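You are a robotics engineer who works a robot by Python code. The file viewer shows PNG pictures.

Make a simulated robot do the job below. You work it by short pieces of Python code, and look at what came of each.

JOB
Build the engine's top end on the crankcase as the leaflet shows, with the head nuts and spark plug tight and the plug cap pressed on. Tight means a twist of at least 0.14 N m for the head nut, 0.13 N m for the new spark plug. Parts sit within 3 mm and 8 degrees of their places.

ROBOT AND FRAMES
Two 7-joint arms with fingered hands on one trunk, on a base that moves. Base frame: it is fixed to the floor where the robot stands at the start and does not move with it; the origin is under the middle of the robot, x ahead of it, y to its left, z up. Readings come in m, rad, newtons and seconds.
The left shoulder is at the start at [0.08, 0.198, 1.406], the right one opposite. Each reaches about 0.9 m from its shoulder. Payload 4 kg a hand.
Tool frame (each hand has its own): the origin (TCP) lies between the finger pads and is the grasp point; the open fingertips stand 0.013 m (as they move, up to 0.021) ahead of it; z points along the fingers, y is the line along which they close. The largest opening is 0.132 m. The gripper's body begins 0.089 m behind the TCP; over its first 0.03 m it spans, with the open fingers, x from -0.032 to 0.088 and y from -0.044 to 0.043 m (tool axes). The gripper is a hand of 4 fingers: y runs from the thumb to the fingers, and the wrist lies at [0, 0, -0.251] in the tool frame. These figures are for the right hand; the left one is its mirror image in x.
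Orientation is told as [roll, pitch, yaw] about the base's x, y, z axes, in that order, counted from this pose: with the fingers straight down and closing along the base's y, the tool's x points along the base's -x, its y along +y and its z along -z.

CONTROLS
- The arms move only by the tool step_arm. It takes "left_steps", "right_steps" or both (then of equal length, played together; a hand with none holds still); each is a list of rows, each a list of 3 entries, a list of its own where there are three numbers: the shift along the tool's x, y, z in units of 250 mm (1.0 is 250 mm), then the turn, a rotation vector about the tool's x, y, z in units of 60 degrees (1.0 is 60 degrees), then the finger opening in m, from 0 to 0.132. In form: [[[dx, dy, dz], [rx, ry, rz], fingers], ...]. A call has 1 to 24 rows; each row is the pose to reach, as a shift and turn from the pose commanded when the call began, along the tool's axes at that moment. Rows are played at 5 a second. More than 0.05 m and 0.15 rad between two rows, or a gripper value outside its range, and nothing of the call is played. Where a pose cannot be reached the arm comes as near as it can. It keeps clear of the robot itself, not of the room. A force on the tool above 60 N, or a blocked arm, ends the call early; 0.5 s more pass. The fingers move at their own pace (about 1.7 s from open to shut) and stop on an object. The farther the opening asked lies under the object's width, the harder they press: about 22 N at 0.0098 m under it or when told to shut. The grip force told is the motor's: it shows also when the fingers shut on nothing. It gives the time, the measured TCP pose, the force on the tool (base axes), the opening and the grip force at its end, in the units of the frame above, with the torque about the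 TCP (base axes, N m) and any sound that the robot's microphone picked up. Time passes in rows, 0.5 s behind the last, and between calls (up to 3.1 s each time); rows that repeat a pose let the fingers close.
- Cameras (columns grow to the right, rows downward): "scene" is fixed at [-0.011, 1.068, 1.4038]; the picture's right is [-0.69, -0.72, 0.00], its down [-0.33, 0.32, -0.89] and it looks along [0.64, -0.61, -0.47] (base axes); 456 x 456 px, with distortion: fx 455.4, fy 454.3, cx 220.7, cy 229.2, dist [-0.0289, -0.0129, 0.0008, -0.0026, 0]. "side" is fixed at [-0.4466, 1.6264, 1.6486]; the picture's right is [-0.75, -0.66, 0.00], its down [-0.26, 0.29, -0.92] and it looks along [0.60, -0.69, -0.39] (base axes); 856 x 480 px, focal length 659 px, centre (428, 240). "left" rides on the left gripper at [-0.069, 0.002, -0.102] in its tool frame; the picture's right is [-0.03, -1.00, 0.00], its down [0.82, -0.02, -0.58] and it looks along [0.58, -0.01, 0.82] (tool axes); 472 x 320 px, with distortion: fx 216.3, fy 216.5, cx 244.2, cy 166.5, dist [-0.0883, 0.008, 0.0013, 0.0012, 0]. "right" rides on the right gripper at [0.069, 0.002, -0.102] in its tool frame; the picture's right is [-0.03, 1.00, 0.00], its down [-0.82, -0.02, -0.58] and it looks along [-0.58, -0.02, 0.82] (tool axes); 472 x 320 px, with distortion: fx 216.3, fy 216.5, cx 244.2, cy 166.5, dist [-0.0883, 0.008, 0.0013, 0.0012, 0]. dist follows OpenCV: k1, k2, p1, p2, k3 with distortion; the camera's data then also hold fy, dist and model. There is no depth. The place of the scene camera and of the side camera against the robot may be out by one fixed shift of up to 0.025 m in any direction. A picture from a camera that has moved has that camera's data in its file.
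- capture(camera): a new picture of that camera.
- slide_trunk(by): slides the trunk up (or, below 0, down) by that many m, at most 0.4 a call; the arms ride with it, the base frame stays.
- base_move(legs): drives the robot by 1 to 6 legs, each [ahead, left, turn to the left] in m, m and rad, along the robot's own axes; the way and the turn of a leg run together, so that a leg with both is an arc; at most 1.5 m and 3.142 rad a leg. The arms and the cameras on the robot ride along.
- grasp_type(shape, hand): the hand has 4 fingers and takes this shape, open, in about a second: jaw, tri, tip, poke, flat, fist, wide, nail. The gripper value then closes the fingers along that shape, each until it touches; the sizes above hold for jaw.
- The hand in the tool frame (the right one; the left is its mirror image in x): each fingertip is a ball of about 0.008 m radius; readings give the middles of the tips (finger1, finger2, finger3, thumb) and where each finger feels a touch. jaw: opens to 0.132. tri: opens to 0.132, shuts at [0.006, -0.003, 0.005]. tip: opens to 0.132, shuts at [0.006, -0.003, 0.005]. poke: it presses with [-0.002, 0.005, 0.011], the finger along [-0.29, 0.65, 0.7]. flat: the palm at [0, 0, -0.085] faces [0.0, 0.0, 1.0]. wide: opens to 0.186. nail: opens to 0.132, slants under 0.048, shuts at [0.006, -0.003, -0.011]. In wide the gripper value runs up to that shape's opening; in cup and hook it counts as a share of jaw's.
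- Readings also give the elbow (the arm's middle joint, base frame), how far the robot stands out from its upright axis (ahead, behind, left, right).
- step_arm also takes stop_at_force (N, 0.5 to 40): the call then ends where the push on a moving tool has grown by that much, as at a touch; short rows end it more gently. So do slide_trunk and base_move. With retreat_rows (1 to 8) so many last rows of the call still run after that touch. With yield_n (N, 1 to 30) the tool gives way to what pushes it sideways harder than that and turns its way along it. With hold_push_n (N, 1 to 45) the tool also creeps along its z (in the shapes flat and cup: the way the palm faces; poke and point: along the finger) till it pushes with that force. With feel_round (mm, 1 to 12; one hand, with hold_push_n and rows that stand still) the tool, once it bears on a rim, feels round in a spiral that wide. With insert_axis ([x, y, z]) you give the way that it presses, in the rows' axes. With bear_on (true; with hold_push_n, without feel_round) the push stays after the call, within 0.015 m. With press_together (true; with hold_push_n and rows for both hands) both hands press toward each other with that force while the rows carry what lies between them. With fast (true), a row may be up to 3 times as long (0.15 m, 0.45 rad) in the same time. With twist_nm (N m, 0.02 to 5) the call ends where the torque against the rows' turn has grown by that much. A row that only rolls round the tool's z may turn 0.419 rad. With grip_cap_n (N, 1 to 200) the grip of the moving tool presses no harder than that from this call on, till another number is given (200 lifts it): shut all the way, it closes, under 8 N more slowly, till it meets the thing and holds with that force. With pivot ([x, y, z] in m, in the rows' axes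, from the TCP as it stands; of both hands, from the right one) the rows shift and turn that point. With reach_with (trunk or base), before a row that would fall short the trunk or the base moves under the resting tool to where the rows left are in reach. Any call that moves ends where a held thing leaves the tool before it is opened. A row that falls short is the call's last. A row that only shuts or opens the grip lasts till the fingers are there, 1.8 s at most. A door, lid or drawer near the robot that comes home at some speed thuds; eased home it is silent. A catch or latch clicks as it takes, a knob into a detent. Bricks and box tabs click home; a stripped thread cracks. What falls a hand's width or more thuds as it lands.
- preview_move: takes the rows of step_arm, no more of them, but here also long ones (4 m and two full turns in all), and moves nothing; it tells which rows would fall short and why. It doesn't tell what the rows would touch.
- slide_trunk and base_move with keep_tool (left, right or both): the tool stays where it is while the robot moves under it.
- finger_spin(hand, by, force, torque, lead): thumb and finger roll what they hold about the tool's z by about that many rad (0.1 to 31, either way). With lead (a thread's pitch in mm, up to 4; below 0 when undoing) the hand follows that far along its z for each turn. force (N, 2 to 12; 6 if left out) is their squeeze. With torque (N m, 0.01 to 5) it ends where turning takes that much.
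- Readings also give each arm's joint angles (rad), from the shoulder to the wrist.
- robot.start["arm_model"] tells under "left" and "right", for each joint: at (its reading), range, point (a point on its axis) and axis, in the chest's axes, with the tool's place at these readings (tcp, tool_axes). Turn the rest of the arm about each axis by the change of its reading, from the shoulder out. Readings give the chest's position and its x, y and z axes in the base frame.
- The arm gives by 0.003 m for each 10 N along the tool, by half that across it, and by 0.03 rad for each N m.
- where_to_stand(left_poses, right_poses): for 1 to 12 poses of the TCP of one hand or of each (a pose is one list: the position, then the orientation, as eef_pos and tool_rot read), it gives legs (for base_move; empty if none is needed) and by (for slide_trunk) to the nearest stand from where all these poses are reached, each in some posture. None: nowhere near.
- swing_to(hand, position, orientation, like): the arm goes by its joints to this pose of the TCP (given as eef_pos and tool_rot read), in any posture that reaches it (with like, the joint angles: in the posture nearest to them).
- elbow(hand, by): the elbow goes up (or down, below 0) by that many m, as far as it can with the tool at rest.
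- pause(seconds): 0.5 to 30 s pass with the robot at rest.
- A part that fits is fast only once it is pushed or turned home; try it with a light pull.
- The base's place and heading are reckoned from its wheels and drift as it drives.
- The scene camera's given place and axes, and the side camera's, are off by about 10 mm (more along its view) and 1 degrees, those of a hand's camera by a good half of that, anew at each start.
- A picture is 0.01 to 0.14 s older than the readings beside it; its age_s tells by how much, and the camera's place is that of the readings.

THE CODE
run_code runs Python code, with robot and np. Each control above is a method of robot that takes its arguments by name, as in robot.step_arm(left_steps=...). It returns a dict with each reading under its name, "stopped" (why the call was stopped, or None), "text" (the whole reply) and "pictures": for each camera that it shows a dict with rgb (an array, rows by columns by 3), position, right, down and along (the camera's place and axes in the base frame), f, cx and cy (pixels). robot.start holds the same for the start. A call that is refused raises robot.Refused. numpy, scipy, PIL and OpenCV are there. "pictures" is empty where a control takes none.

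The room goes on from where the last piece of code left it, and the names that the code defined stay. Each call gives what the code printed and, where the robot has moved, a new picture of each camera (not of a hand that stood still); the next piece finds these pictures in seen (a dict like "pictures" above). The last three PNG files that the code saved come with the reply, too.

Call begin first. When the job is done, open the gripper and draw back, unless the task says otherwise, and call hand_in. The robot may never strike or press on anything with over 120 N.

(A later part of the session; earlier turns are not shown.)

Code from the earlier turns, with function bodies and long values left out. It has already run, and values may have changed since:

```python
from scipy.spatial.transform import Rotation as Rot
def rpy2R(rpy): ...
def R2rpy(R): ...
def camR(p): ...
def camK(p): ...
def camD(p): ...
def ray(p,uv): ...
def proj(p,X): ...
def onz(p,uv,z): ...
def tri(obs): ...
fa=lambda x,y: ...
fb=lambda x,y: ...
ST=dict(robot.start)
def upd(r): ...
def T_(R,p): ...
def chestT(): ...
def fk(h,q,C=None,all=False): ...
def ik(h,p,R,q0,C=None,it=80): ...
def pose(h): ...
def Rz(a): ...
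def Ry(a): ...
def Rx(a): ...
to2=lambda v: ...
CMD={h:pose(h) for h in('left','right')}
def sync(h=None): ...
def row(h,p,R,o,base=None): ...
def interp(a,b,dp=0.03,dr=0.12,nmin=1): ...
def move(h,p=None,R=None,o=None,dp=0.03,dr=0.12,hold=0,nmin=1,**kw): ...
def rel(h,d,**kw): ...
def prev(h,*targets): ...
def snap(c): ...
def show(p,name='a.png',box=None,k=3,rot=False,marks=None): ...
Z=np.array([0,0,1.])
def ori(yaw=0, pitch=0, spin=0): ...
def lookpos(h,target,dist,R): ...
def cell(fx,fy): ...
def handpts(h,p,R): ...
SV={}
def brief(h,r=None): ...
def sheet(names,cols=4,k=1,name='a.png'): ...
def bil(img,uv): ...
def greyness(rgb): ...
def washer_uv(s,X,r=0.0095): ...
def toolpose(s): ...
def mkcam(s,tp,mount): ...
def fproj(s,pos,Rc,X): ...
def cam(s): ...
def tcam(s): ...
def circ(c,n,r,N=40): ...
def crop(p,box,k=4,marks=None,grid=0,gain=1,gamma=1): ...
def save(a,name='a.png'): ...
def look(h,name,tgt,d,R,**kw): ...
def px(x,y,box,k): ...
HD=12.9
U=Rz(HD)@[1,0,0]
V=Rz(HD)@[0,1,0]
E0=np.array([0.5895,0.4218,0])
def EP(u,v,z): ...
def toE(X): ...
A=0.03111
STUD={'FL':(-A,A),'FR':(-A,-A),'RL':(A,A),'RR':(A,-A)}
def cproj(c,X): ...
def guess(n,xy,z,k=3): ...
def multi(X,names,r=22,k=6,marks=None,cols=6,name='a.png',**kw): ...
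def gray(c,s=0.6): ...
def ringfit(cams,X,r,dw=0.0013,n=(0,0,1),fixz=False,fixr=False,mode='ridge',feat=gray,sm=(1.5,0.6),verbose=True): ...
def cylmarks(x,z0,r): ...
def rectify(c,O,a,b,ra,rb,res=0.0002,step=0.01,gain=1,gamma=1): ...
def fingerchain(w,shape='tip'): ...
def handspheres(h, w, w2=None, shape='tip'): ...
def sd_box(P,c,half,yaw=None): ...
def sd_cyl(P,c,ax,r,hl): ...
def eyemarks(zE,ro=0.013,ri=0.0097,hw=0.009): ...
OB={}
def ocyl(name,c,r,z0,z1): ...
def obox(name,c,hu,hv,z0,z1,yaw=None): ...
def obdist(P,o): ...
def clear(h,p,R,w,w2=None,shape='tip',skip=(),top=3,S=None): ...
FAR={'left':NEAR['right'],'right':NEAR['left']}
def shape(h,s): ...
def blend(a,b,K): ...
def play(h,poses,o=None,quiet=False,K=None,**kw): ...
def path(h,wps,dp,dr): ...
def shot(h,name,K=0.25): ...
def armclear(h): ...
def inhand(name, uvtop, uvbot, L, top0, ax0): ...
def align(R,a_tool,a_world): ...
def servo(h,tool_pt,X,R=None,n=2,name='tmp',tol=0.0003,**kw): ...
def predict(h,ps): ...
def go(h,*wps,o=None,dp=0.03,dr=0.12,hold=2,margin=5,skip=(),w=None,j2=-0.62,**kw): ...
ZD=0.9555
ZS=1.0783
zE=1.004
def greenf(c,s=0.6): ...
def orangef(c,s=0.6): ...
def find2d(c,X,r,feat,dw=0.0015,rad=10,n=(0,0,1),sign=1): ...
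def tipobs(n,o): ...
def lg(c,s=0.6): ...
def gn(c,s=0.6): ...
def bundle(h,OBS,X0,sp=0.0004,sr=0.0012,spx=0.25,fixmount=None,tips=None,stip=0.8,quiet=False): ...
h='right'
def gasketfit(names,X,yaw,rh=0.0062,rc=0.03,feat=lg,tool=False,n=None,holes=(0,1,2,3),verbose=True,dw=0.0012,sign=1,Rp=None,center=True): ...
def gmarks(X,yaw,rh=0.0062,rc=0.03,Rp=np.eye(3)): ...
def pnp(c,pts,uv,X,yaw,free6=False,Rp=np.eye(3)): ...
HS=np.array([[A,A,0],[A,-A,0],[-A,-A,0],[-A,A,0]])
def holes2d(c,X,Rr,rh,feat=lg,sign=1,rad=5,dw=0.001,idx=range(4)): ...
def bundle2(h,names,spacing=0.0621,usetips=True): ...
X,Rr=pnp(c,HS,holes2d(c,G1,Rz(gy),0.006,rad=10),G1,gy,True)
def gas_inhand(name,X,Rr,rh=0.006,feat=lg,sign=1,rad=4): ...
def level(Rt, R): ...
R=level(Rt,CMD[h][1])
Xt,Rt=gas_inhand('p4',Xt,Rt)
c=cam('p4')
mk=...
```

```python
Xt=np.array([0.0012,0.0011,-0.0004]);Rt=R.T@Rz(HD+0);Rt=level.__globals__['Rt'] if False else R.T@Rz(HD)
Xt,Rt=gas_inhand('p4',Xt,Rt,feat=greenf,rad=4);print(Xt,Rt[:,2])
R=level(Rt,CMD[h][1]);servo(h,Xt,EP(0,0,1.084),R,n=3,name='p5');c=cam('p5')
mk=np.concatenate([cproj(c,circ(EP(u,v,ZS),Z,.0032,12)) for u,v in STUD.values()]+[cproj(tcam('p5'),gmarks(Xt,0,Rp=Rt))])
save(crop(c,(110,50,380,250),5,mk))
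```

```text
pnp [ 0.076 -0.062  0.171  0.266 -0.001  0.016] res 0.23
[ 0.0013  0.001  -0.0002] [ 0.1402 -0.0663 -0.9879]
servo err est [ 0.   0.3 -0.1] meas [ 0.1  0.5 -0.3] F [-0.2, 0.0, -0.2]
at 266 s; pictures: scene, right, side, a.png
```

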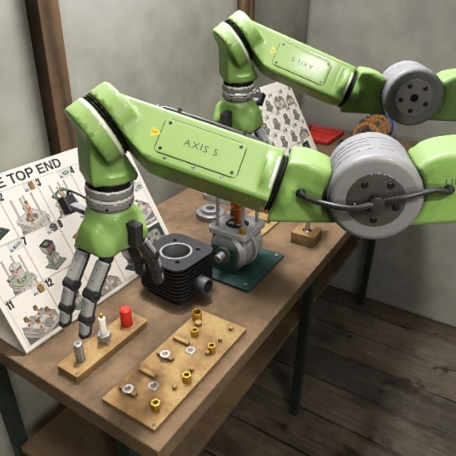

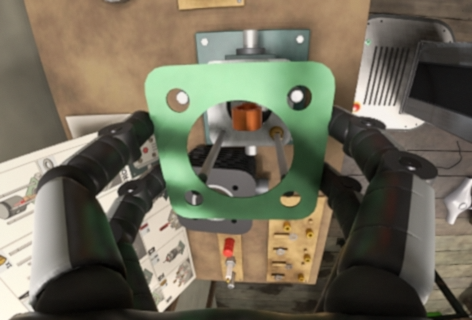

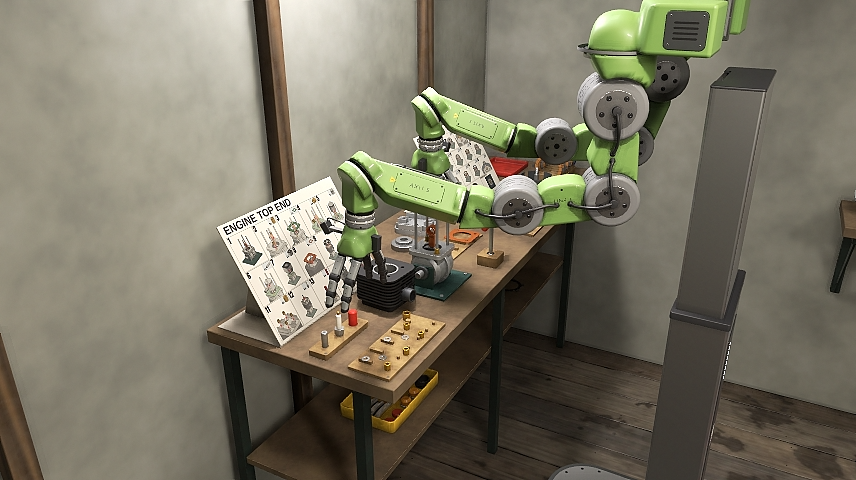

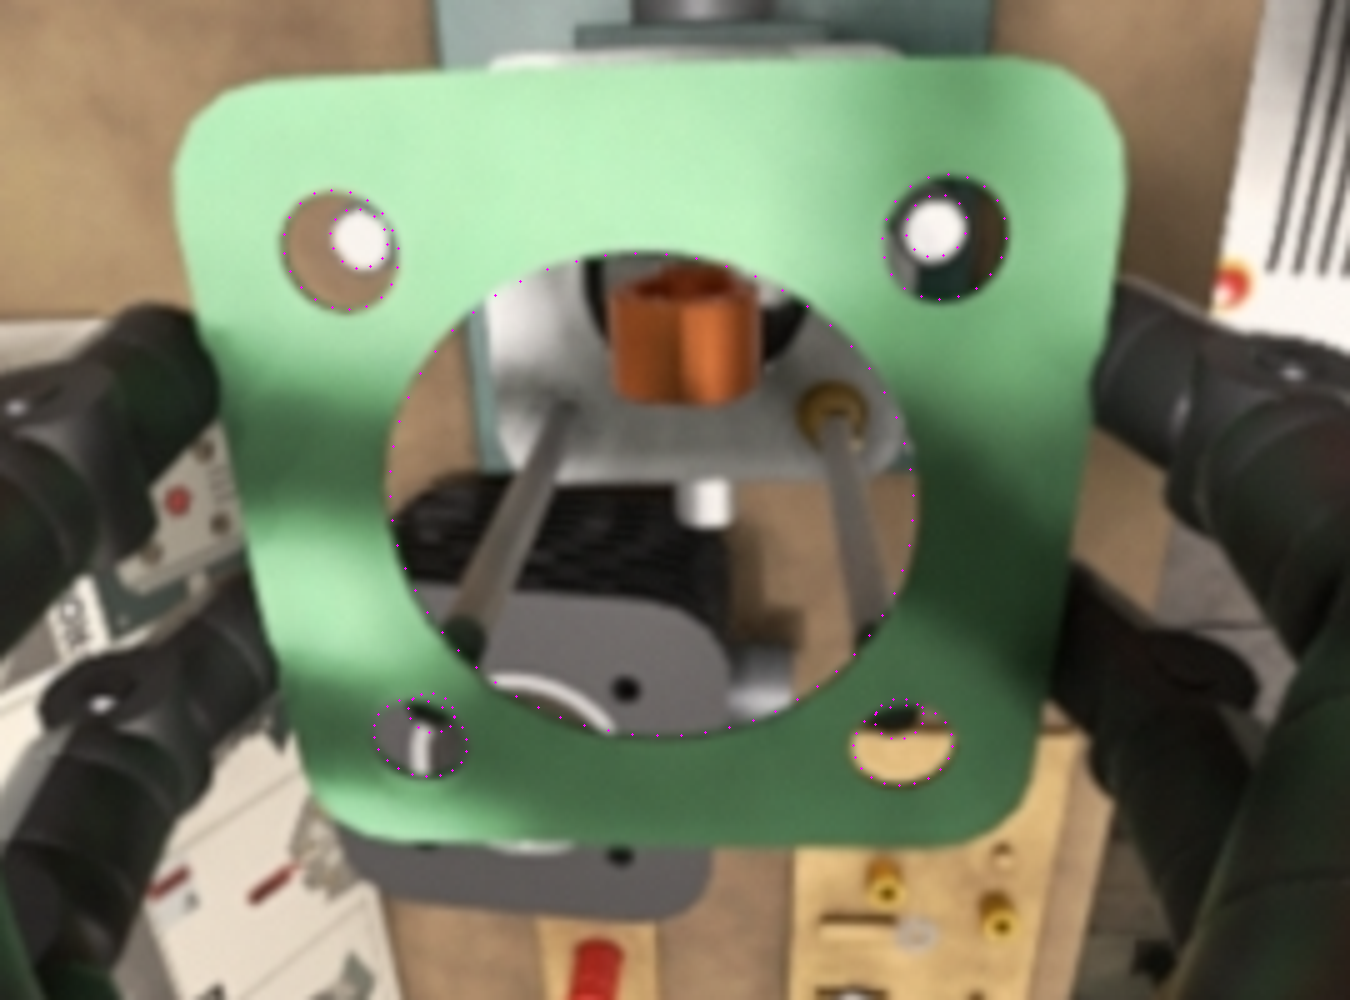

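```python
r=go(h,(EP(0,0,1.058)-R@Xt,R),dp=0.003,margin=None,stop_at_force=3);shot(h,'p6');assert not r['stopped']
X2,R2=gas_inhand('p6',Xt,Rt,feat=greenf,rad=3)
Rv=ori(0,0,90)
r=go(h,(EP(0,0,1.045)-Rv@Xt,Rv),dp=0.003,dr=0.02,margin=None,stop_at_force=3);shot(h,'p7');assert not r['stopped']
r=go(h,(EP(0,0,1.018)-Rv@(Xt*[0.5,0.5,1]),Rv),dp=0.003,margin=None,stop_at_force=3);shot(h,'p8')
sheet([crop(SV[n],(90,40,400,280),2) for n in('p6','p7','p8')],cols=3)
```

```text
R t=268.3 p=[0.5917 0.4223 1.0579] rpy=[ -3.8   8.1 102.1] F=[0.23, 0.1, 0.3] M=[0.0, -0.02, -0.01] w=0.0902 g=1.8 dcmd=[ 1.4 -0.9  0.2] q=[-0.44  0.29  0.98  0.63  2.04  2.44 -0.57] cz=1.4165 | right_touch: [[0.0194, 0.0491, -0.0013], [-0.0181, 0.0488, -0.0063], [-0.0182, -0.0473, -0.0004], [0.0191, -0.0469, 0.0041]] | stops so far: 2
pnp [-0.418 -0.057 -0.209 -0.067 -0.012 -0.013] res 0.49
R t=270.5 p=[0.5889 0.424  1.0449] rpy=[ -0.2   0.3 102.8] F=[-0.26, 0.31, -0.16] M=[0.01, -0.05, 0.02] w=0.0902 g=1.5 dcmd=[-1.3  0.7  0.1] q=[-0.36  0.3   0.94  0.66  2.2   2.43 -0.59] cz=1.4165 | right_touch: [[0.0186, 0.0493, -0.0009], [-0.0179, 0.0488, -0.0057], [-0.0177, -0.0465, -0.0002], [0.0187, -0.0467, 0.004]] | stops so far: 2
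R t=273.4 p=[0.5891 0.4193 1.0174] rpy=[ -0.1   0.  103.2] F=[-0.03, 0.82, 0.04] M=[-0.02, 0.02, -0.03] w=0.0892 g=1.0 dcmd=[-0.8 -3.2 -0.4] q=[-0.36  0.29  0.86  0.7   2.27  2.35 -0.54] cz=1.4165 | right_touch: [[0.0192, 0.0491, -0.0026], None, [-0.0174, -0.0465, -0.0007], [0.0187, -0.046, 0.0039]] | stops so far: 2
at 273 s; pictures: scene, right, side, a.png
```

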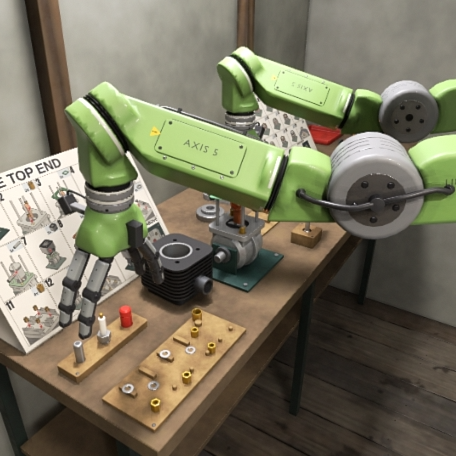

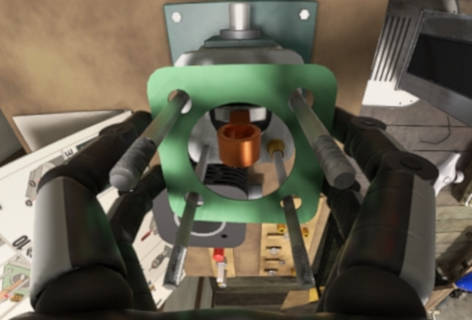

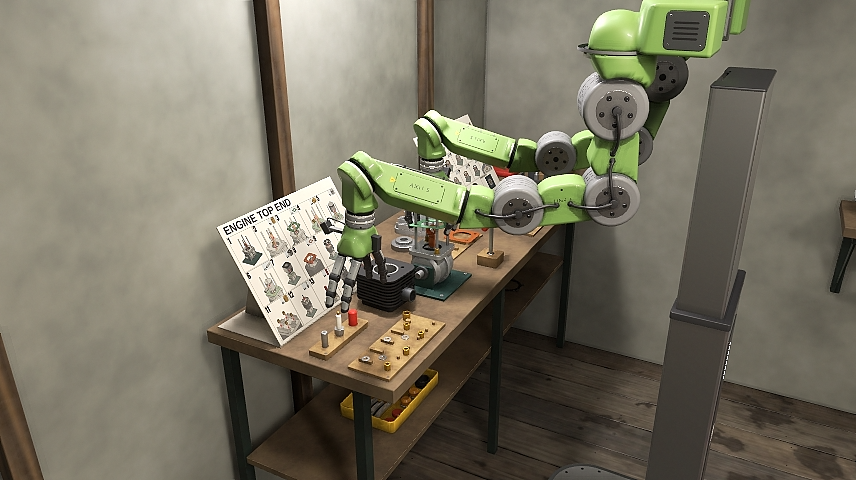

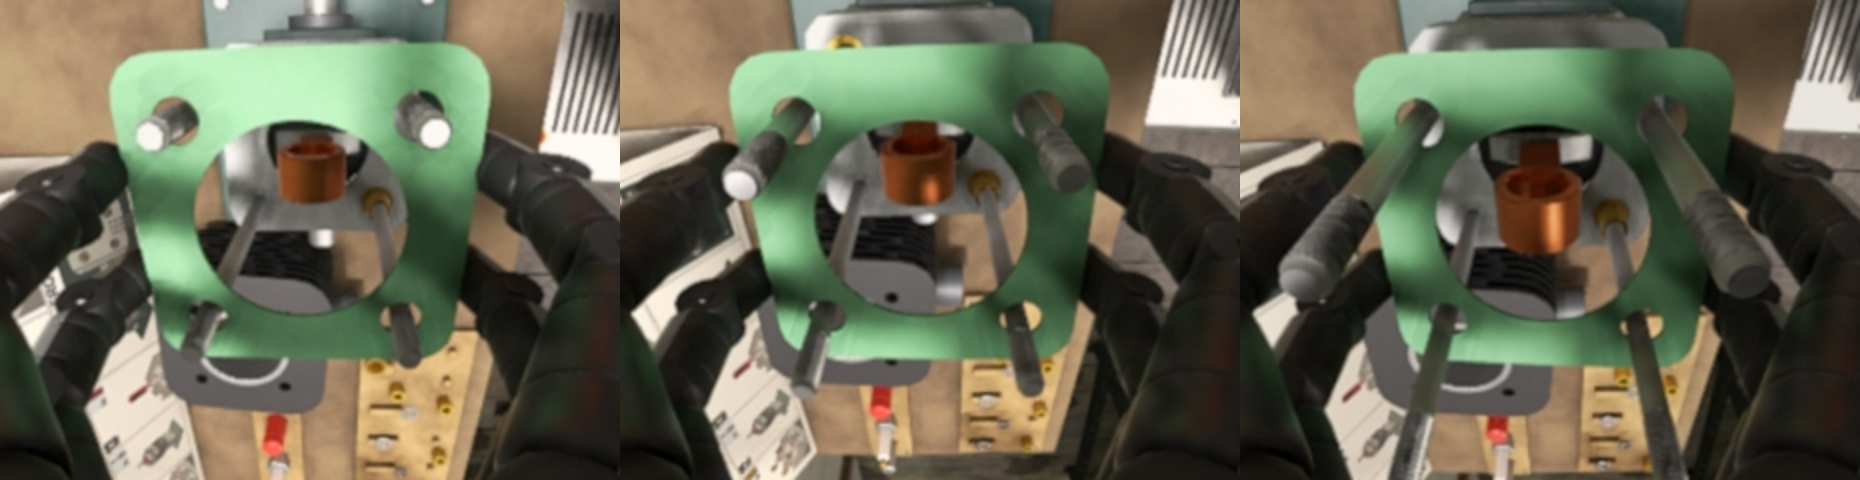

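```python
go(h,(EP(0,0,1.018),Rv),margin=None);go(h,(EP(0,0,1.012),Rv),dp=0.002,margin=None,stop_at_force=3)
play(h,[CMD[h]]*3,0.096,grip_cap_n=200,quiet=True);play(h,[CMD[h]]*4,0.11);shot(h,'p9')
go(h,(EP(0,0,1.10),Rv),dp=0.012,margin=None,stop_at_force=5);shot(h,'p10')
sheet([crop(SV[n],(130,40,360,240),4) for n in('p9','p10')],cols=2)
```

```text
R t=274.5 p=[0.5893 0.4211 1.0184] rpy=[ -0.1   0.  103.2] F=[0.24, 0.1, -0.31] M=[0.02, 0.0, 0.03] w=0.0893 g=0.9 dcmd=[-0.2 -0.7  0.4] q=[-0.36  0.29  0.86  0.7   2.27  2.35 -0.54] cz=1.4165 | right_touch: [[0.0191, 0.049, -0.0029], None, [-0.018, -0.0459, -0.0014], [0.0187, -0.0464, 0.0041]] | stops so far: 2
R t=275.9 p=[0.5888 0.423  1.0111] rpy=[ -0.1   0.  103.2] F=[-0.1, 0.39, 0.11] M=[0.01, 0.0, 0.01] w=0.0884 g=0.7 dcmd=[-0.7  1.2 -0.9] q=[-0.36  0.29  0.84  0.71  2.28  2.33 -0.53] cz=1.4165 | right_touch: [[0.0189, 0.05, -0.0045], None, None, [0.0192, -0.0457, 0.0036]] | stops so far: 2
R t=278.7 p=[0.5887 0.4229 1.0111] rpy=[ -0.1   0.  103.2] F=[0.14, -0.11, 0.12] M=[0.06, -0.02, 0.0] w=0.1069 g=0.1 dcmd=[-0.6  0.7 -0.6] q=[-0.36  0.29  0.84  0.71  2.28  2.33 -0.53] cz=1.4165 | stops so far: 2
R t=282.8 p=[0.5899 0.4208 1.0987] rpy=[  0.1  -0.2 102.8] F=[-0.18, -0.5, 0.31] M=[0.02, -0.01, 0.0] w=0.1069 g=0.2 dcmd=[ 0.4 -1.  -1.3] q=[-0.36  0.32  1.08  0.56  2.11  2.57 -0.7 ] cz=1.422 | stops so far: 2
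at 283 s; pictures: scene, right, side, a.png
```

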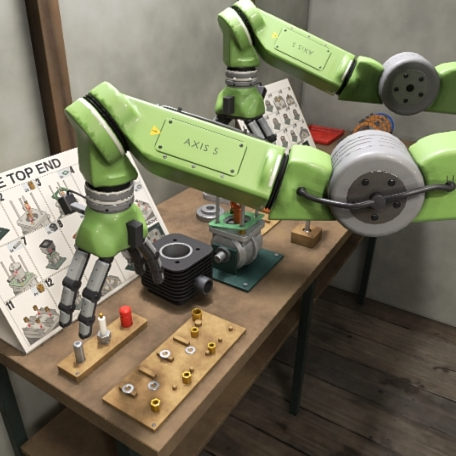

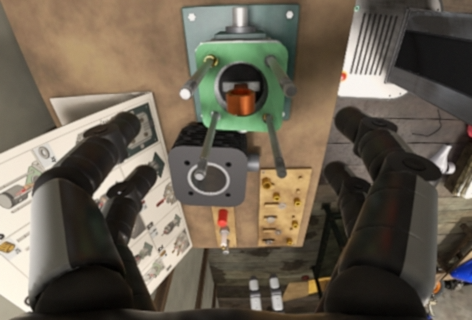

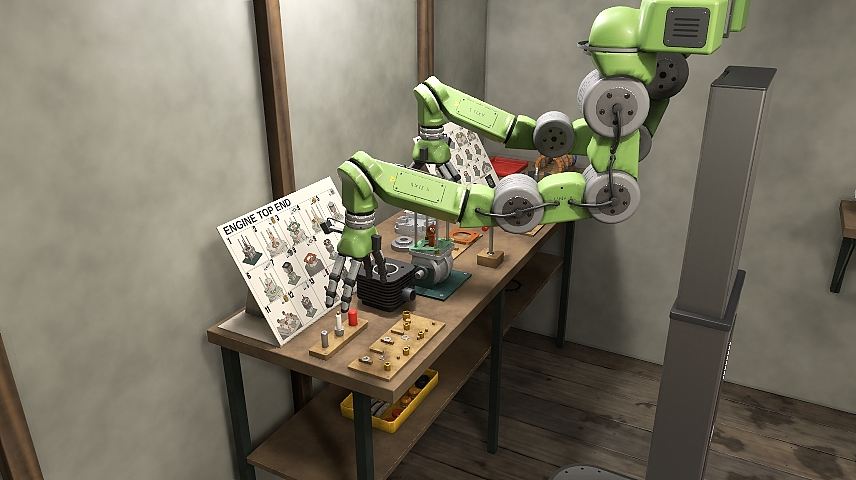

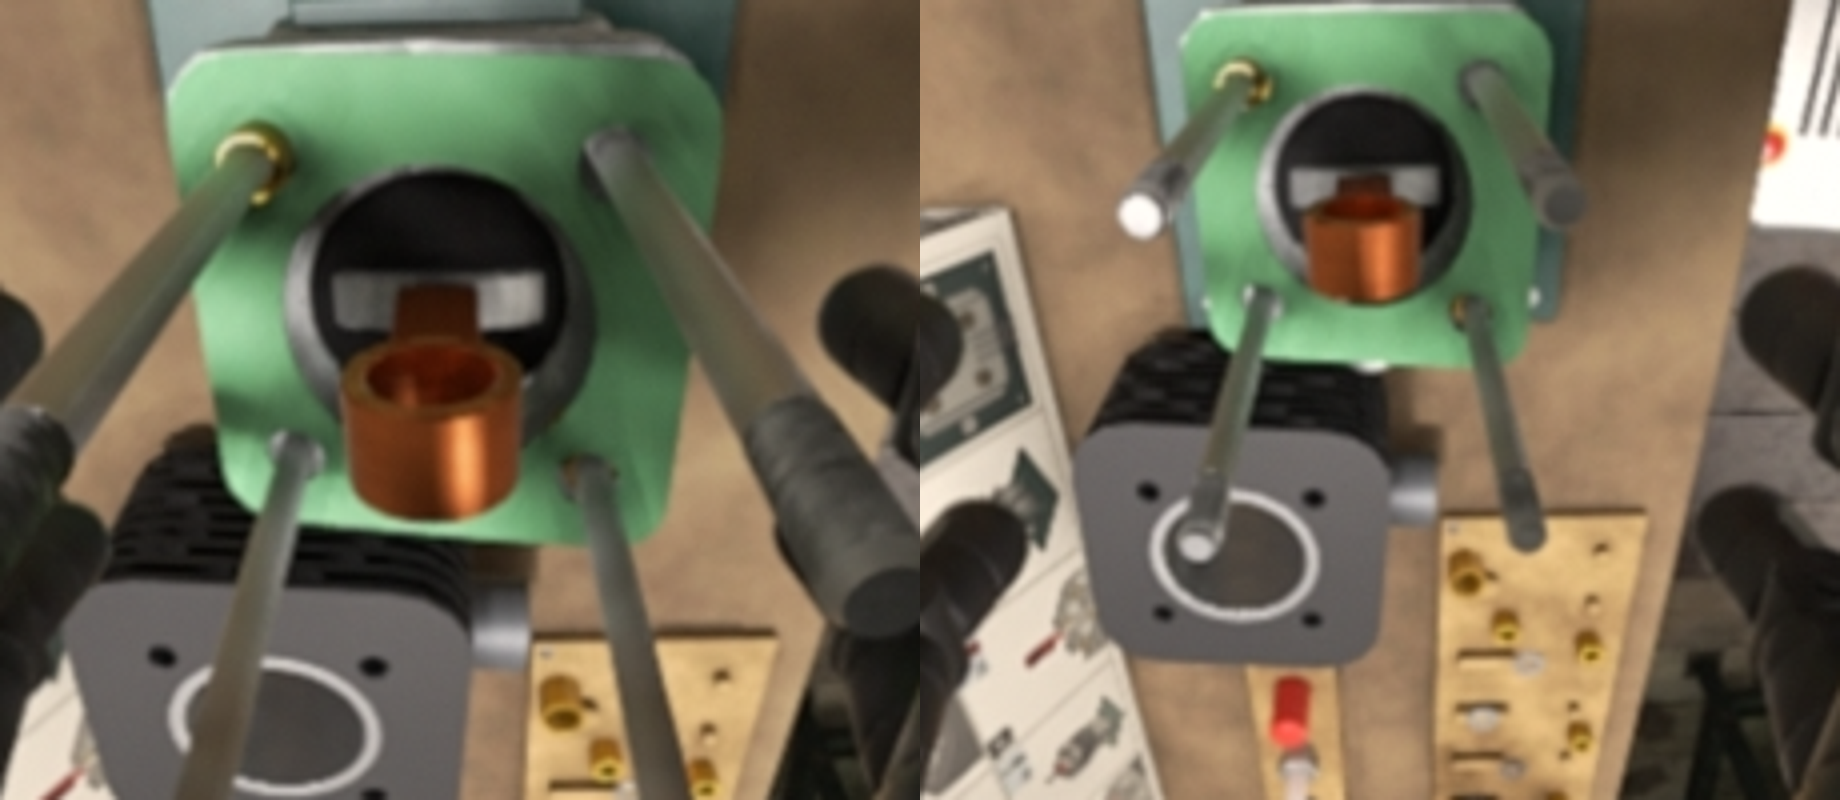

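```python
go('right',(EP(0.0,-0.03,1.12),ori(0,5,90)),([0.64,0.12,1.08],ori(0,5,30)))
h='left';sync(h)
R=ori(-45,45);p=lookpos(h,EP(-A,A,0.97),0.17,R)-0.02*(Rz(HD-45)@[1,0,0]);print(toE(p),clear(h,p,R,0.132))
R=ori(-45,55);p=lookpos(h,EP(-A,A,0.97),0.19,R);print(toE(p),clear(h,p,R,0.132))
R=ori(-45,62);p=lookpos(h,EP(-A,A,0.97),0.18,R);print(toE(p),clear(h,p,R,0.132))
go(h,([0.50,0.62,1.08],ori(-35,35)),(p,R),hold=3);shot(h,'k0')
save(crop(SV['k0'],(160,80,330,220),9,grid=10))
```

```text
pred q [ 0.26  0.09  1.08  0.88  2.12  2.58 -0.28] err 0.0
R t=286.6 p=[0.6402 0.121  1.0797] rpy=[-2.3 -4.1 43. ] F=[0.2, 0.11, 0.12] M=[0.02, 0.04, -0.02] w=0.1069 g=0.0 dcmd=[ 0.2  1.  -0.3] q=[ 0.26  0.1   1.07  0.89  2.1   2.6  -0.29] cz=1.4221 | stops so far: 2
[-0.0487  0.0495  1.0166] [(48.8, 'FR'), (49.3, 'RL'), (52.3, 'cyl')]
[-0.0448  0.046   1.0338] [(45.7, 'FR'), (46.6, 'RL'), (60.3, 'FL')]
[-0.0471  0.0481  1.0219] [(49.9, 'FR'), (50.5, 'RL'), (55.7, 'cyl')]
Traceback (most recent call last):
  File "code70", line 7, in <module>
    go(h,([0.50,0.62,1.08],ori(-35,35)),(p,R),hold=3);shot(h,'k0')
    ~~^^^^^^^^^^^^^^^^^^^^^^^^^^^^^^^^^^^^^^^^^^^^^^^
  File "code39", line 16, in go
    if Q[:,1].min()<min(j2,q0-0.02): raise RuntimeError(f'J2 would go to {Q[:,1].round(2)}')
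                                     ^^^^^^^^^^^^^^^^^^^^^^^^^^^^^^^^^^^^^^^^^^^^^^^^^^^^^^^
RuntimeError: J2 would go to [-0.19 -0.29 -0.39 -0.47 -0.54 -0.6  -0.64 -0.68 -0.7  -0.72 -0.72 -0.71 -0.68]
at 287 s; pictures: scene, right, side
```

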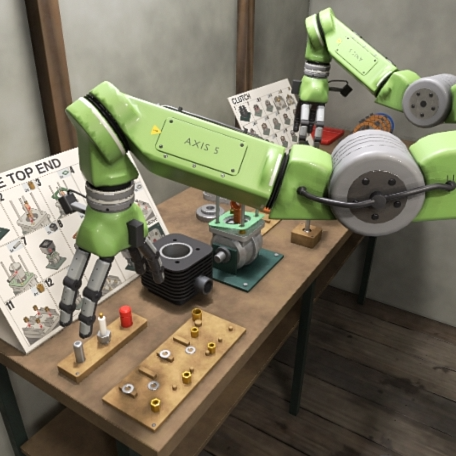

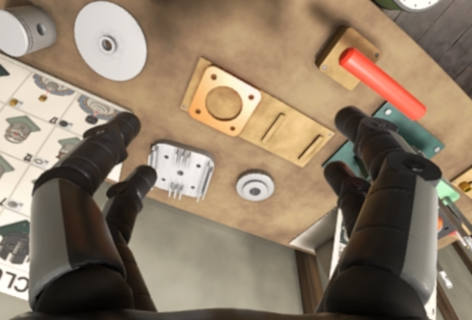

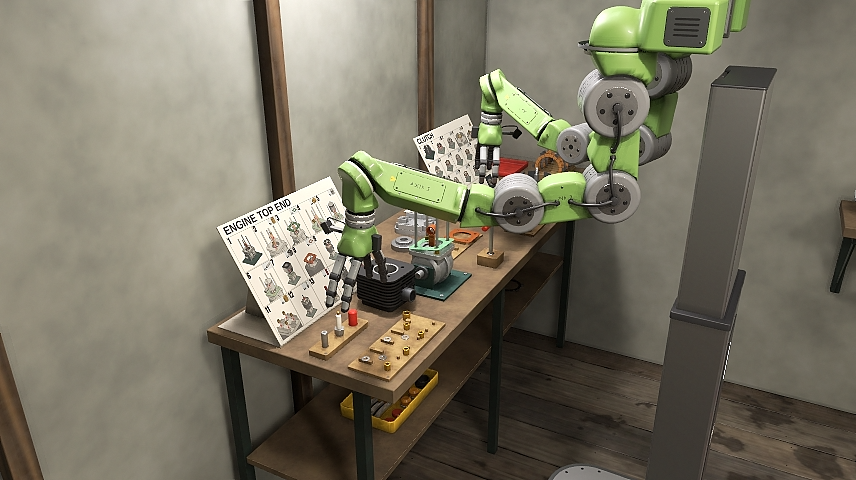

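```python
r=upd(robot.elbow(hand='left',by=-0.04));brief(h,r);print(ST['left_elbow'])
go(h,([0.54,0.62,1.06],ori(-35,30)),(p,R),hold=3);shot(h,'k0');print(armclear(h))
save(crop(SV['k0'],(160,80,330,220),9,grid=10))
```

```text
L t=287.6 p=[0.4692 0.8012 1.0194] rpy=[ 0.1 -4.8 13.1] F=[-0.6, -0.2, 0.2] M=[0.0, -0.01, 0.0] w=0.1319 g=0.1 dcmd=[0.  0.1 0.1] q=[ 0.41 -0.    1.12  0.86  0.95 -2.41  2.12] cz=1.3969 | stops so far: 2
[0.2039, 0.6258, 1.1887]
  pred q [-0.04 -0.54  0.7   1.68  1.08 -1.21  1.07] err 0.0
L t=291.1 p=[0.5316 0.4581 1.0225] rpy=[  0.1 -61.8 -32. ] F=[0.54, -0.22, 0.28] M=[0.01, -0.02, -0.02] w=0.1319 g=0.1 dcmd=[-1.2 -0.1  0.6] q=[-0.04 -0.59  0.78  1.65  1.07 -1.21  1.07] cz=1.3917 | stops so far: 2
[(194, 'FL'), (227, 'cyl')]
at 291 s; pictures: scene, left, side, a.png
```

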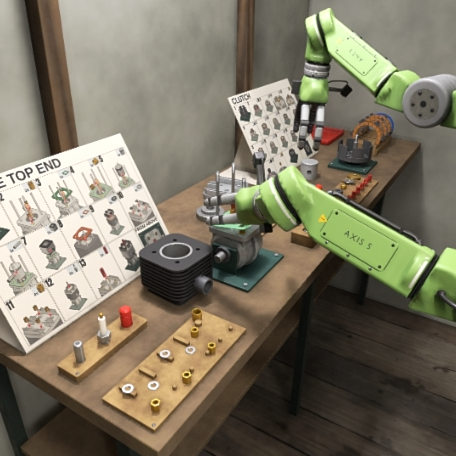

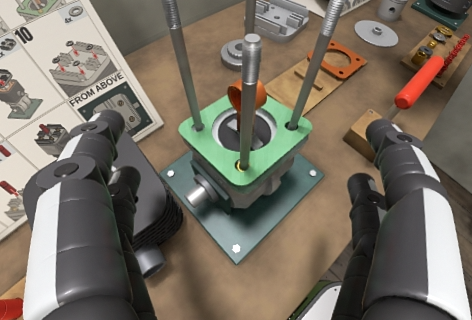

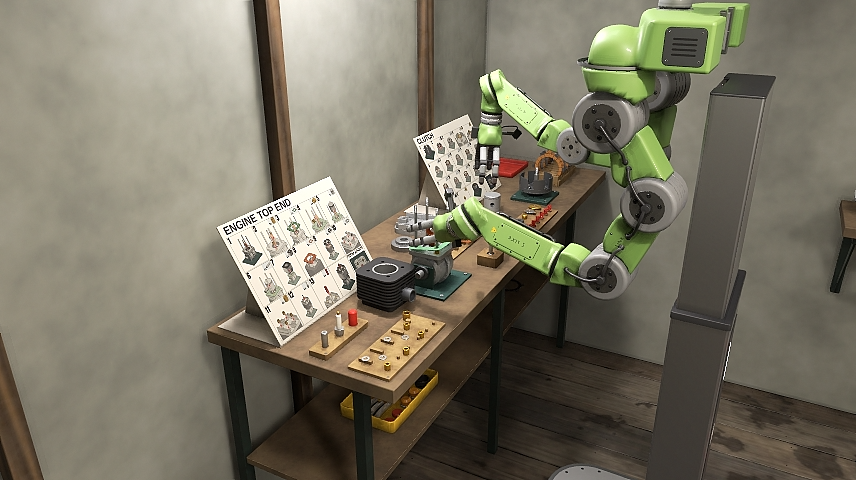

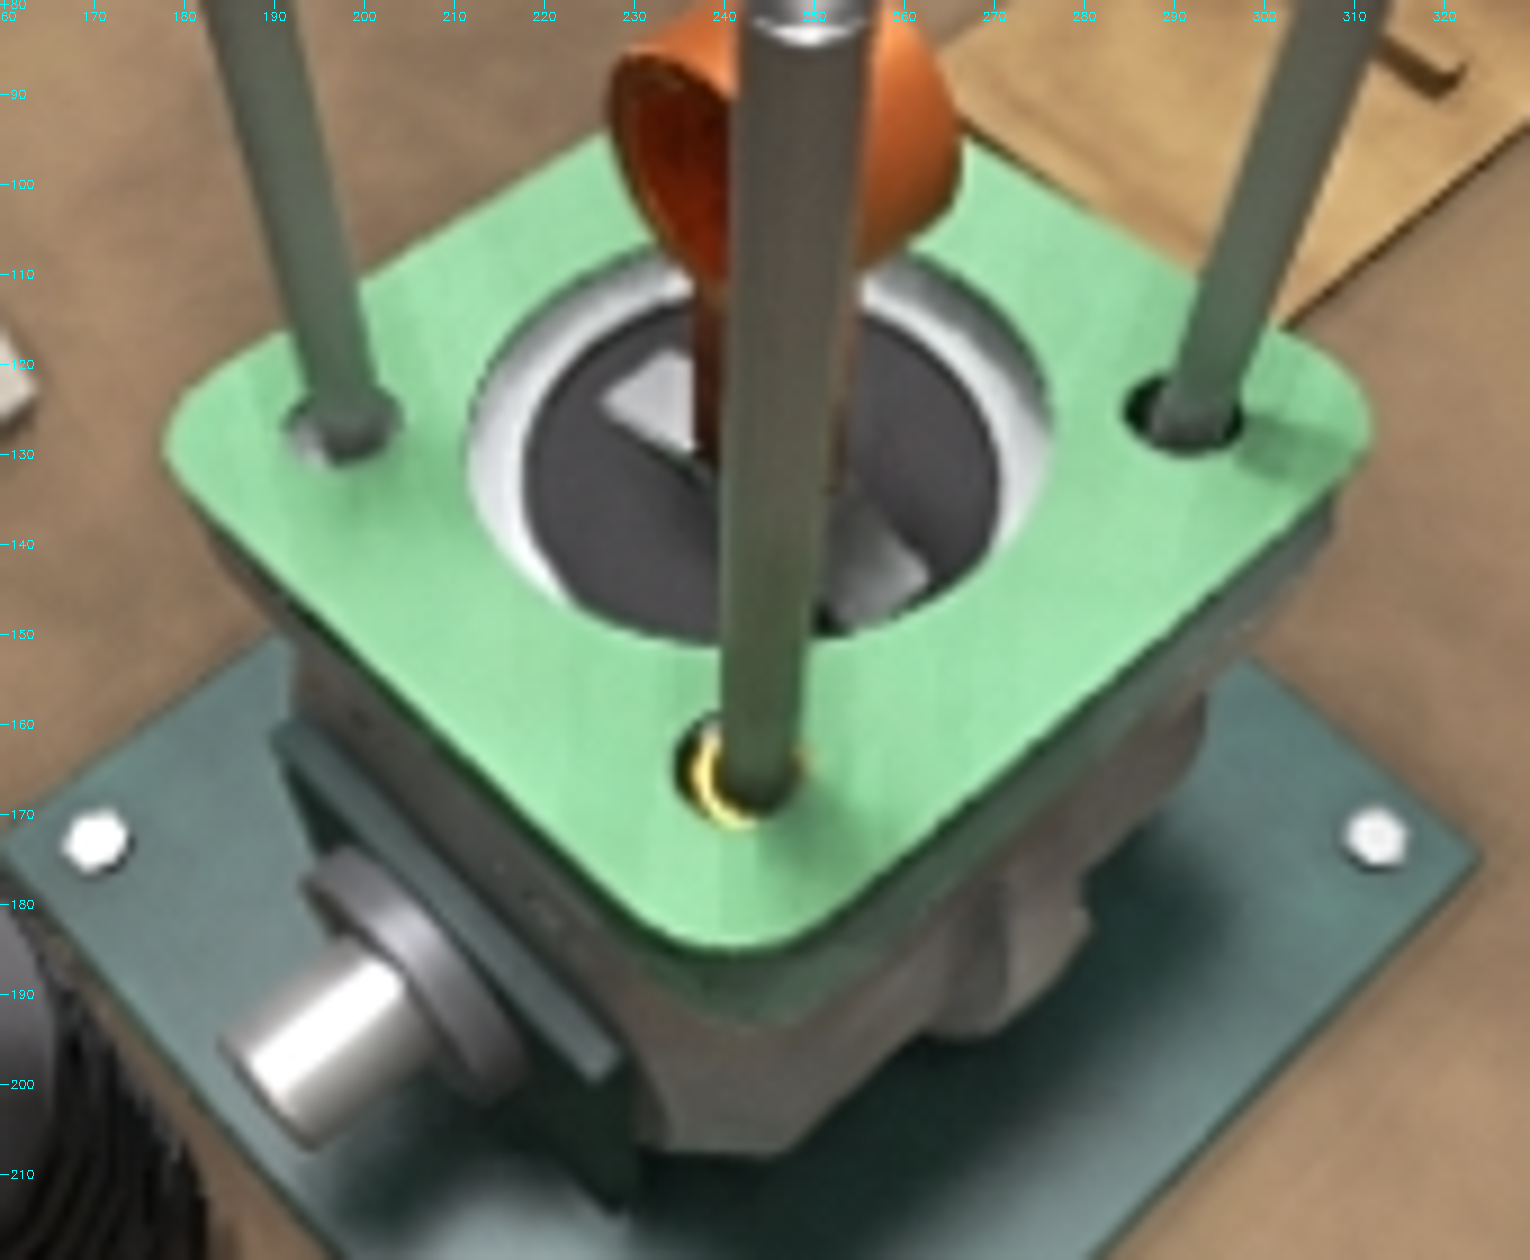

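```python
c=cam('k0');Xh=onz(c,px(737,768,(160,80),9),0.9705);print(toE(Xh))
tipL=np.array([0.018,0.025+0.008,0.0052]);R=ori(-45,62)
T0=EP(-0.018,0.049+0.0075+0.004,0.9705)
print(clear(h,T0-R@tipL,R,0.05),clear(h,T0-0.008*V-R@tipL,R,0.05))
go(h,(T0+0.015*Z+0.012*V-0.008*U-R@tipL,R),(T0-R@tipL,R),o=0.05,dp=0.008,margin=3);servo(h,tipL,T0,R,name='k1')
ims=[crop(SV['k1'],(150,90,340,240),4)]
for i in range(3):
    go(h,(CMD[h][0]-0.002*V,None),dp=0.0005,margin=None,stop_at_force=3);shot(h,'k2');ims.append(crop(SV['k2'],(150,90,340,240),4))
sheet(ims,cols=2)
```

```text
[-0.0296  0.032   0.9705]
[(12.3, 'deck'), (18.3, 'dFL'), (18.5, 'FL')] [(8.1, 'deck'), (11.2, 'dFL'), (13.1, 'FL')]
L t=293.7 p=[0.5442 0.448  0.9877] rpy=[ -0.1 -62.2 -32.3] F=[-0.2, 0.12, 0.2] M=[0.0, 0.01, -0.01] w=0.0508 g=0.1 dcmd=[ 0.   1.3 -1.1] q=[-0.08 -0.52  0.71  1.56  1.07 -1.09  0.98] cz=1.3917 | stops so far: 2
servo err est [-0.1 -0.1  0.2] meas [-0.2 -0.2  0.5] F [-0.5, 0.1, -0.1]
L t=296.5 p=[0.5447 0.4456 0.9895] rpy=[ -0.2 -62.2 -32.1] F=[0.02, -0.14, -0.12] M=[0.02, 0.0, -0.01] w=0.0508 g=0.0 dcmd=[0.2 0.9 0.4] q=[-0.08 -0.53  0.71  1.56  1.06 -1.09  0.99] cz=1.3917 | stops so far: 2
L t=298.0 p=[0.5455 0.4427 0.9903] rpy=[ -0.2 -62.2 -32.2] F=[0.04, 0.02, -0.02] M=[0.01, 0.02, 0.0] w=0.0508 g=0.1 dcmd=[ 0.4 -0.3  0.8] q=[-0.09 -0.53  0.72  1.56  1.05 -1.08  1.  ] cz=1.3917 | stops so far: 2
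L t=299.4 p=[0.545  0.44   0.9893] rpy=[ -0.2 -62.2 -32.2] F=[0.15, 0.27, -0.33] M=[0.01, 0.02, 0.04] w=0.0508 g=0.1 dcmd=[-0.9 -1.  -0.6] q=[-0.1  -0.52  0.72  1.56  1.04 -1.08  1.  ] cz=1.3917 | stops so far: 2
at 299 s; pictures: scene, left, side, a.png
```

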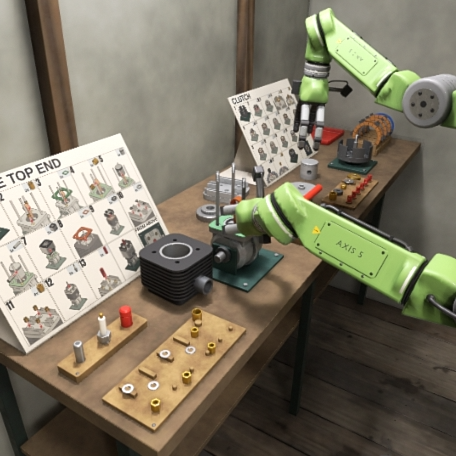

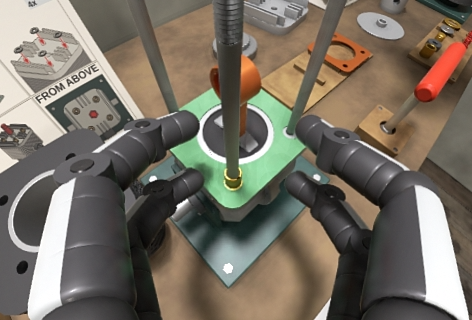

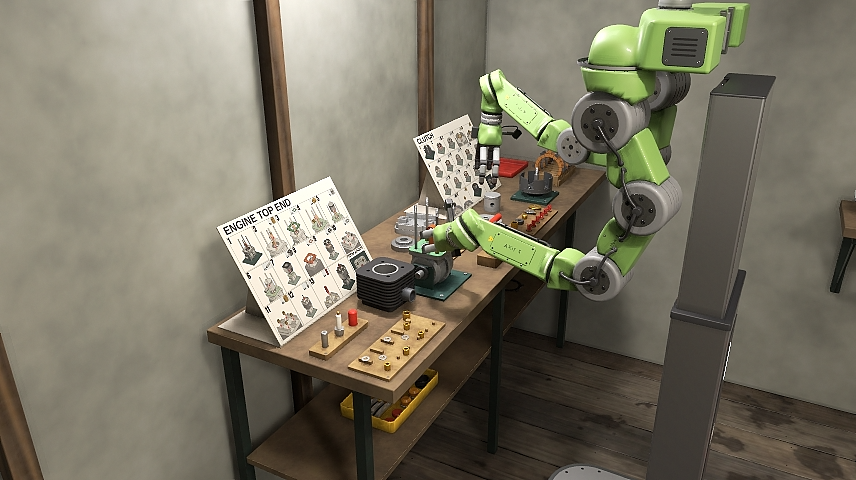

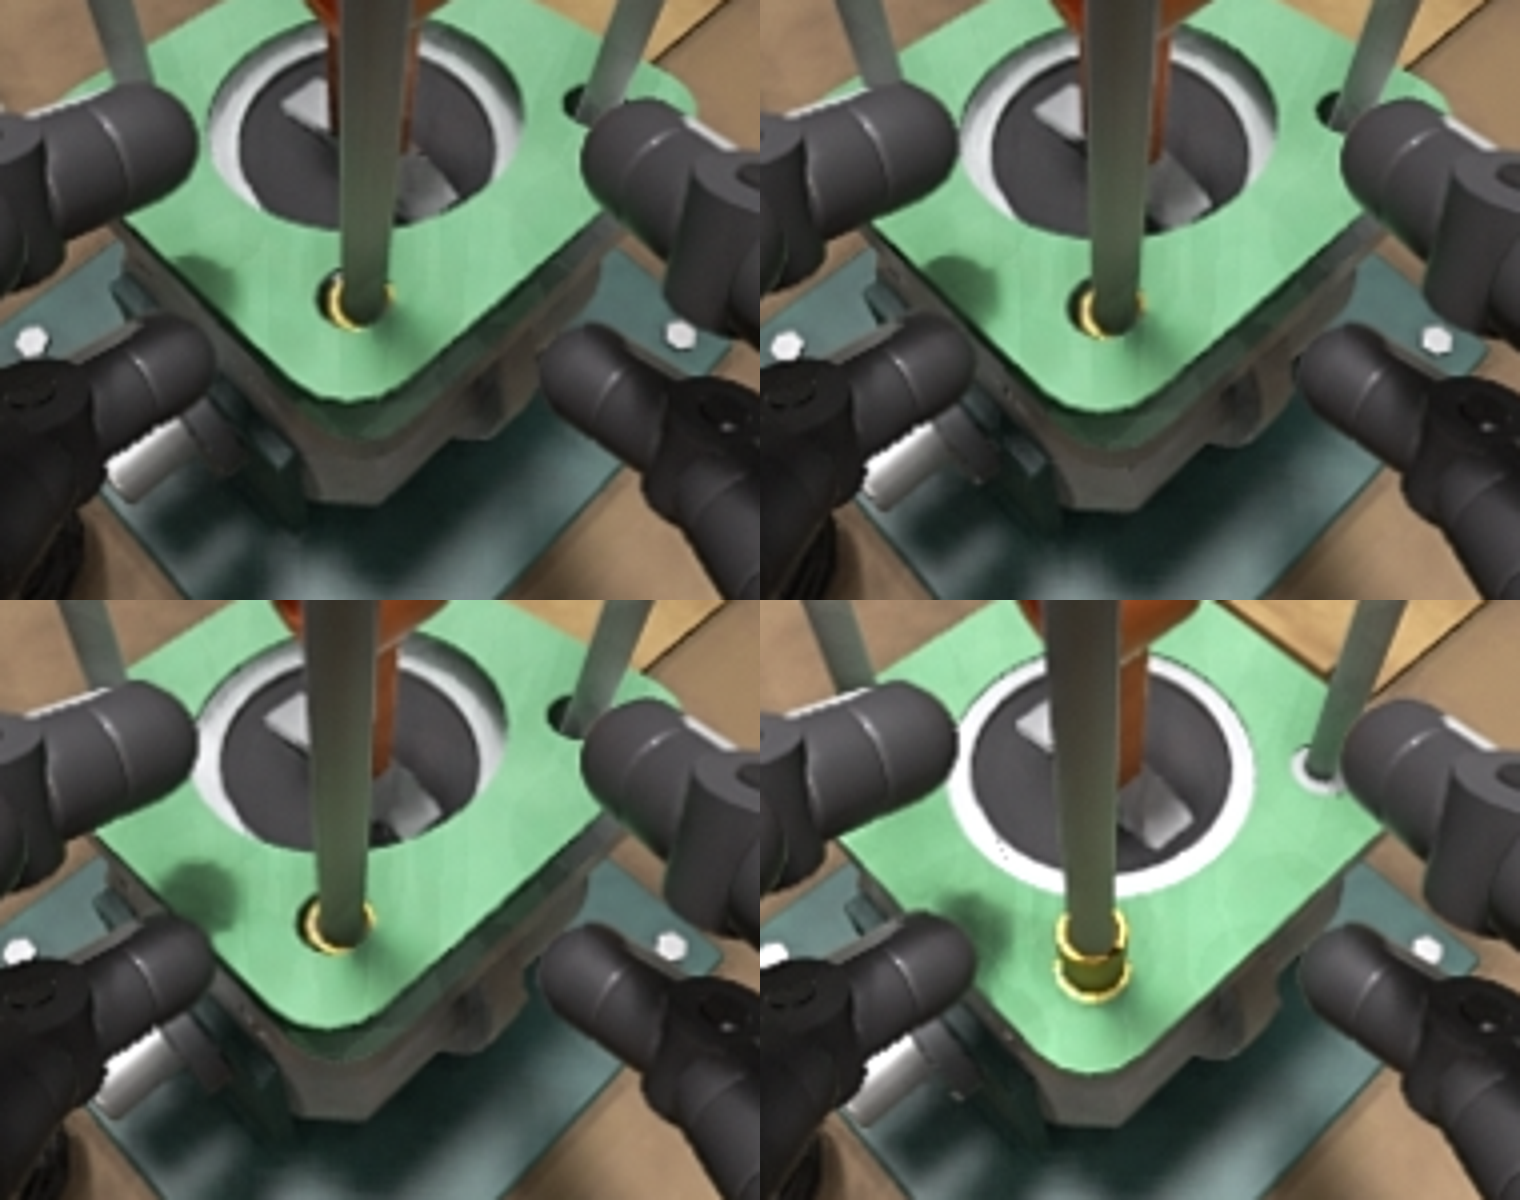

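```python
go(h,(CMD[h][0]+0.015*Z+0.02*V-0.012*U,None),dp=0.008,margin=None)
obox('deck',E0,.049,.049,.94,ZD+.002)
def Rins(al,psi):
    z=-V*np.cos(np.radians(al))+U*np.sin(np.radians(al));y=-Z;R=np.stack([np.cross(y,z),y,z],1)
    return Rot.from_rotvec(V*np.radians(psi)).as_matrix()@R
res=[]
for w2 in(0.0,0.017):
  S=handspheres('left',0.018,w2)
  for al in range(34,60,2):
    for psi in range(-40,41,5):
        R=Rins(al,psi);cs=[clear('left',EP(0,v,zE)-R@FAR['left'],R,None,S=S,top=1,skip=('leaf',))[0] for v in(0.025,0.021,0.0175)]
        res.append((min(cs),w2,al,psi,cs))
res.sort(key=lambda r:-r[0][0])
for w2 in(0.0,0.017):
    for r in [r for r in res if r[1]==w2][:8]:print(r)
```

```text
L t=300.7 p=[0.5293 0.4572 1.0042] rpy=[ -0.2 -62.3 -32.2] F=[-0.19, 0.28, 0.14] M=[0.0, -0.03, 0.0] w=0.0508 g=0.0 dcmd=[-0.4 -0.3 -0.4] q=[-0.04 -0.59  0.75  1.62  1.1  -1.16  1.  ] cz=1.3917 | stops so far: 2
((-3.4, 'deck'), 0.0, 38, 5, [(-0.3, 'deck'), (-1.6, 'deck'), (-3.4, 'deck')])
((-3.6, 'dFL'), 0.0, 38, 10, [(1.2, 'dFL'), (-1.6, 'dFL'), (-3.6, 'dFL')])
((-4.1, 'RL'), 0.0, 36, 5, [(-0.2, 'deck'), (-1.5, 'deck'), (-4.1, 'RL')])
((-4.1, 'deck'), 0.0, 40, 5, [(-0.4, 'deck'), (-1.7, 'deck'), (-4.1, 'deck')])
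((-4.2, 'RL'), 0.0, 36, 10, [(1.8, 'dFL'), (-0.7, 'RL'), (-4.2, 'RL')])
((-4.5, 'dFL'), 0.0, 36, 15, [(0.1, 'dFL'), (-2.3, 'dFL'), (-4.5, 'dFL')])
((-4.6, 'deck'), 0.0, 36, 0, [(-1.9, 'deck'), (-3.4, 'deck'), (-4.6, 'deck')])
((-4.6, 'dFL'), 0.0, 40, 10, [(0.5, 'dFL'), (-2.4, 'dFL'), (-4.6, 'dFL')])
((-3.4, 'deck'), 0.017, 38, 5, [(-0.3, 'deck'), (-1.6, 'deck'), (-3.4, 'deck')])
((-3.6, 'dFL'), 0.017, 38, 10, [(1.2, 'dFL'), (-1.6, 'dFL'), (-3.6, 'dFL')])
((-4.1, 'deck'), 0.017, 40, 5, [(-0.4, 'deck'), (-1.7, 'deck'), (-4.1, 'deck')])
((-4.2, 'RL'), 0.017, 36, 5, [(-0.2, 'deck'), (-1.5, 'deck'), (-4.2, 'RL')])
((-4.3, 'RL'), 0.017, 36, 10, [(1.8, 'dFL'), (-0.8, 'RL'), (-4.3, 'RL')])
((-4.5, 'dFL'), 0.017, 36, 15, [(0.1, 'dFL'), (-2.3, 'dFL'), (-4.5, 'dFL')])
((-4.6, 'deck'), 0.017, 36, 0, [(-1.9, 'deck'), (-3.4, 'deck'), (-4.6, 'deck')])
((-4.6, 'dFL'), 0.017, 40, 10, [(0.5, 'dFL'), (-2.4, 'dFL'), (-4.6, 'dFL')])
at 301 s; pictures: scene, left, side
```

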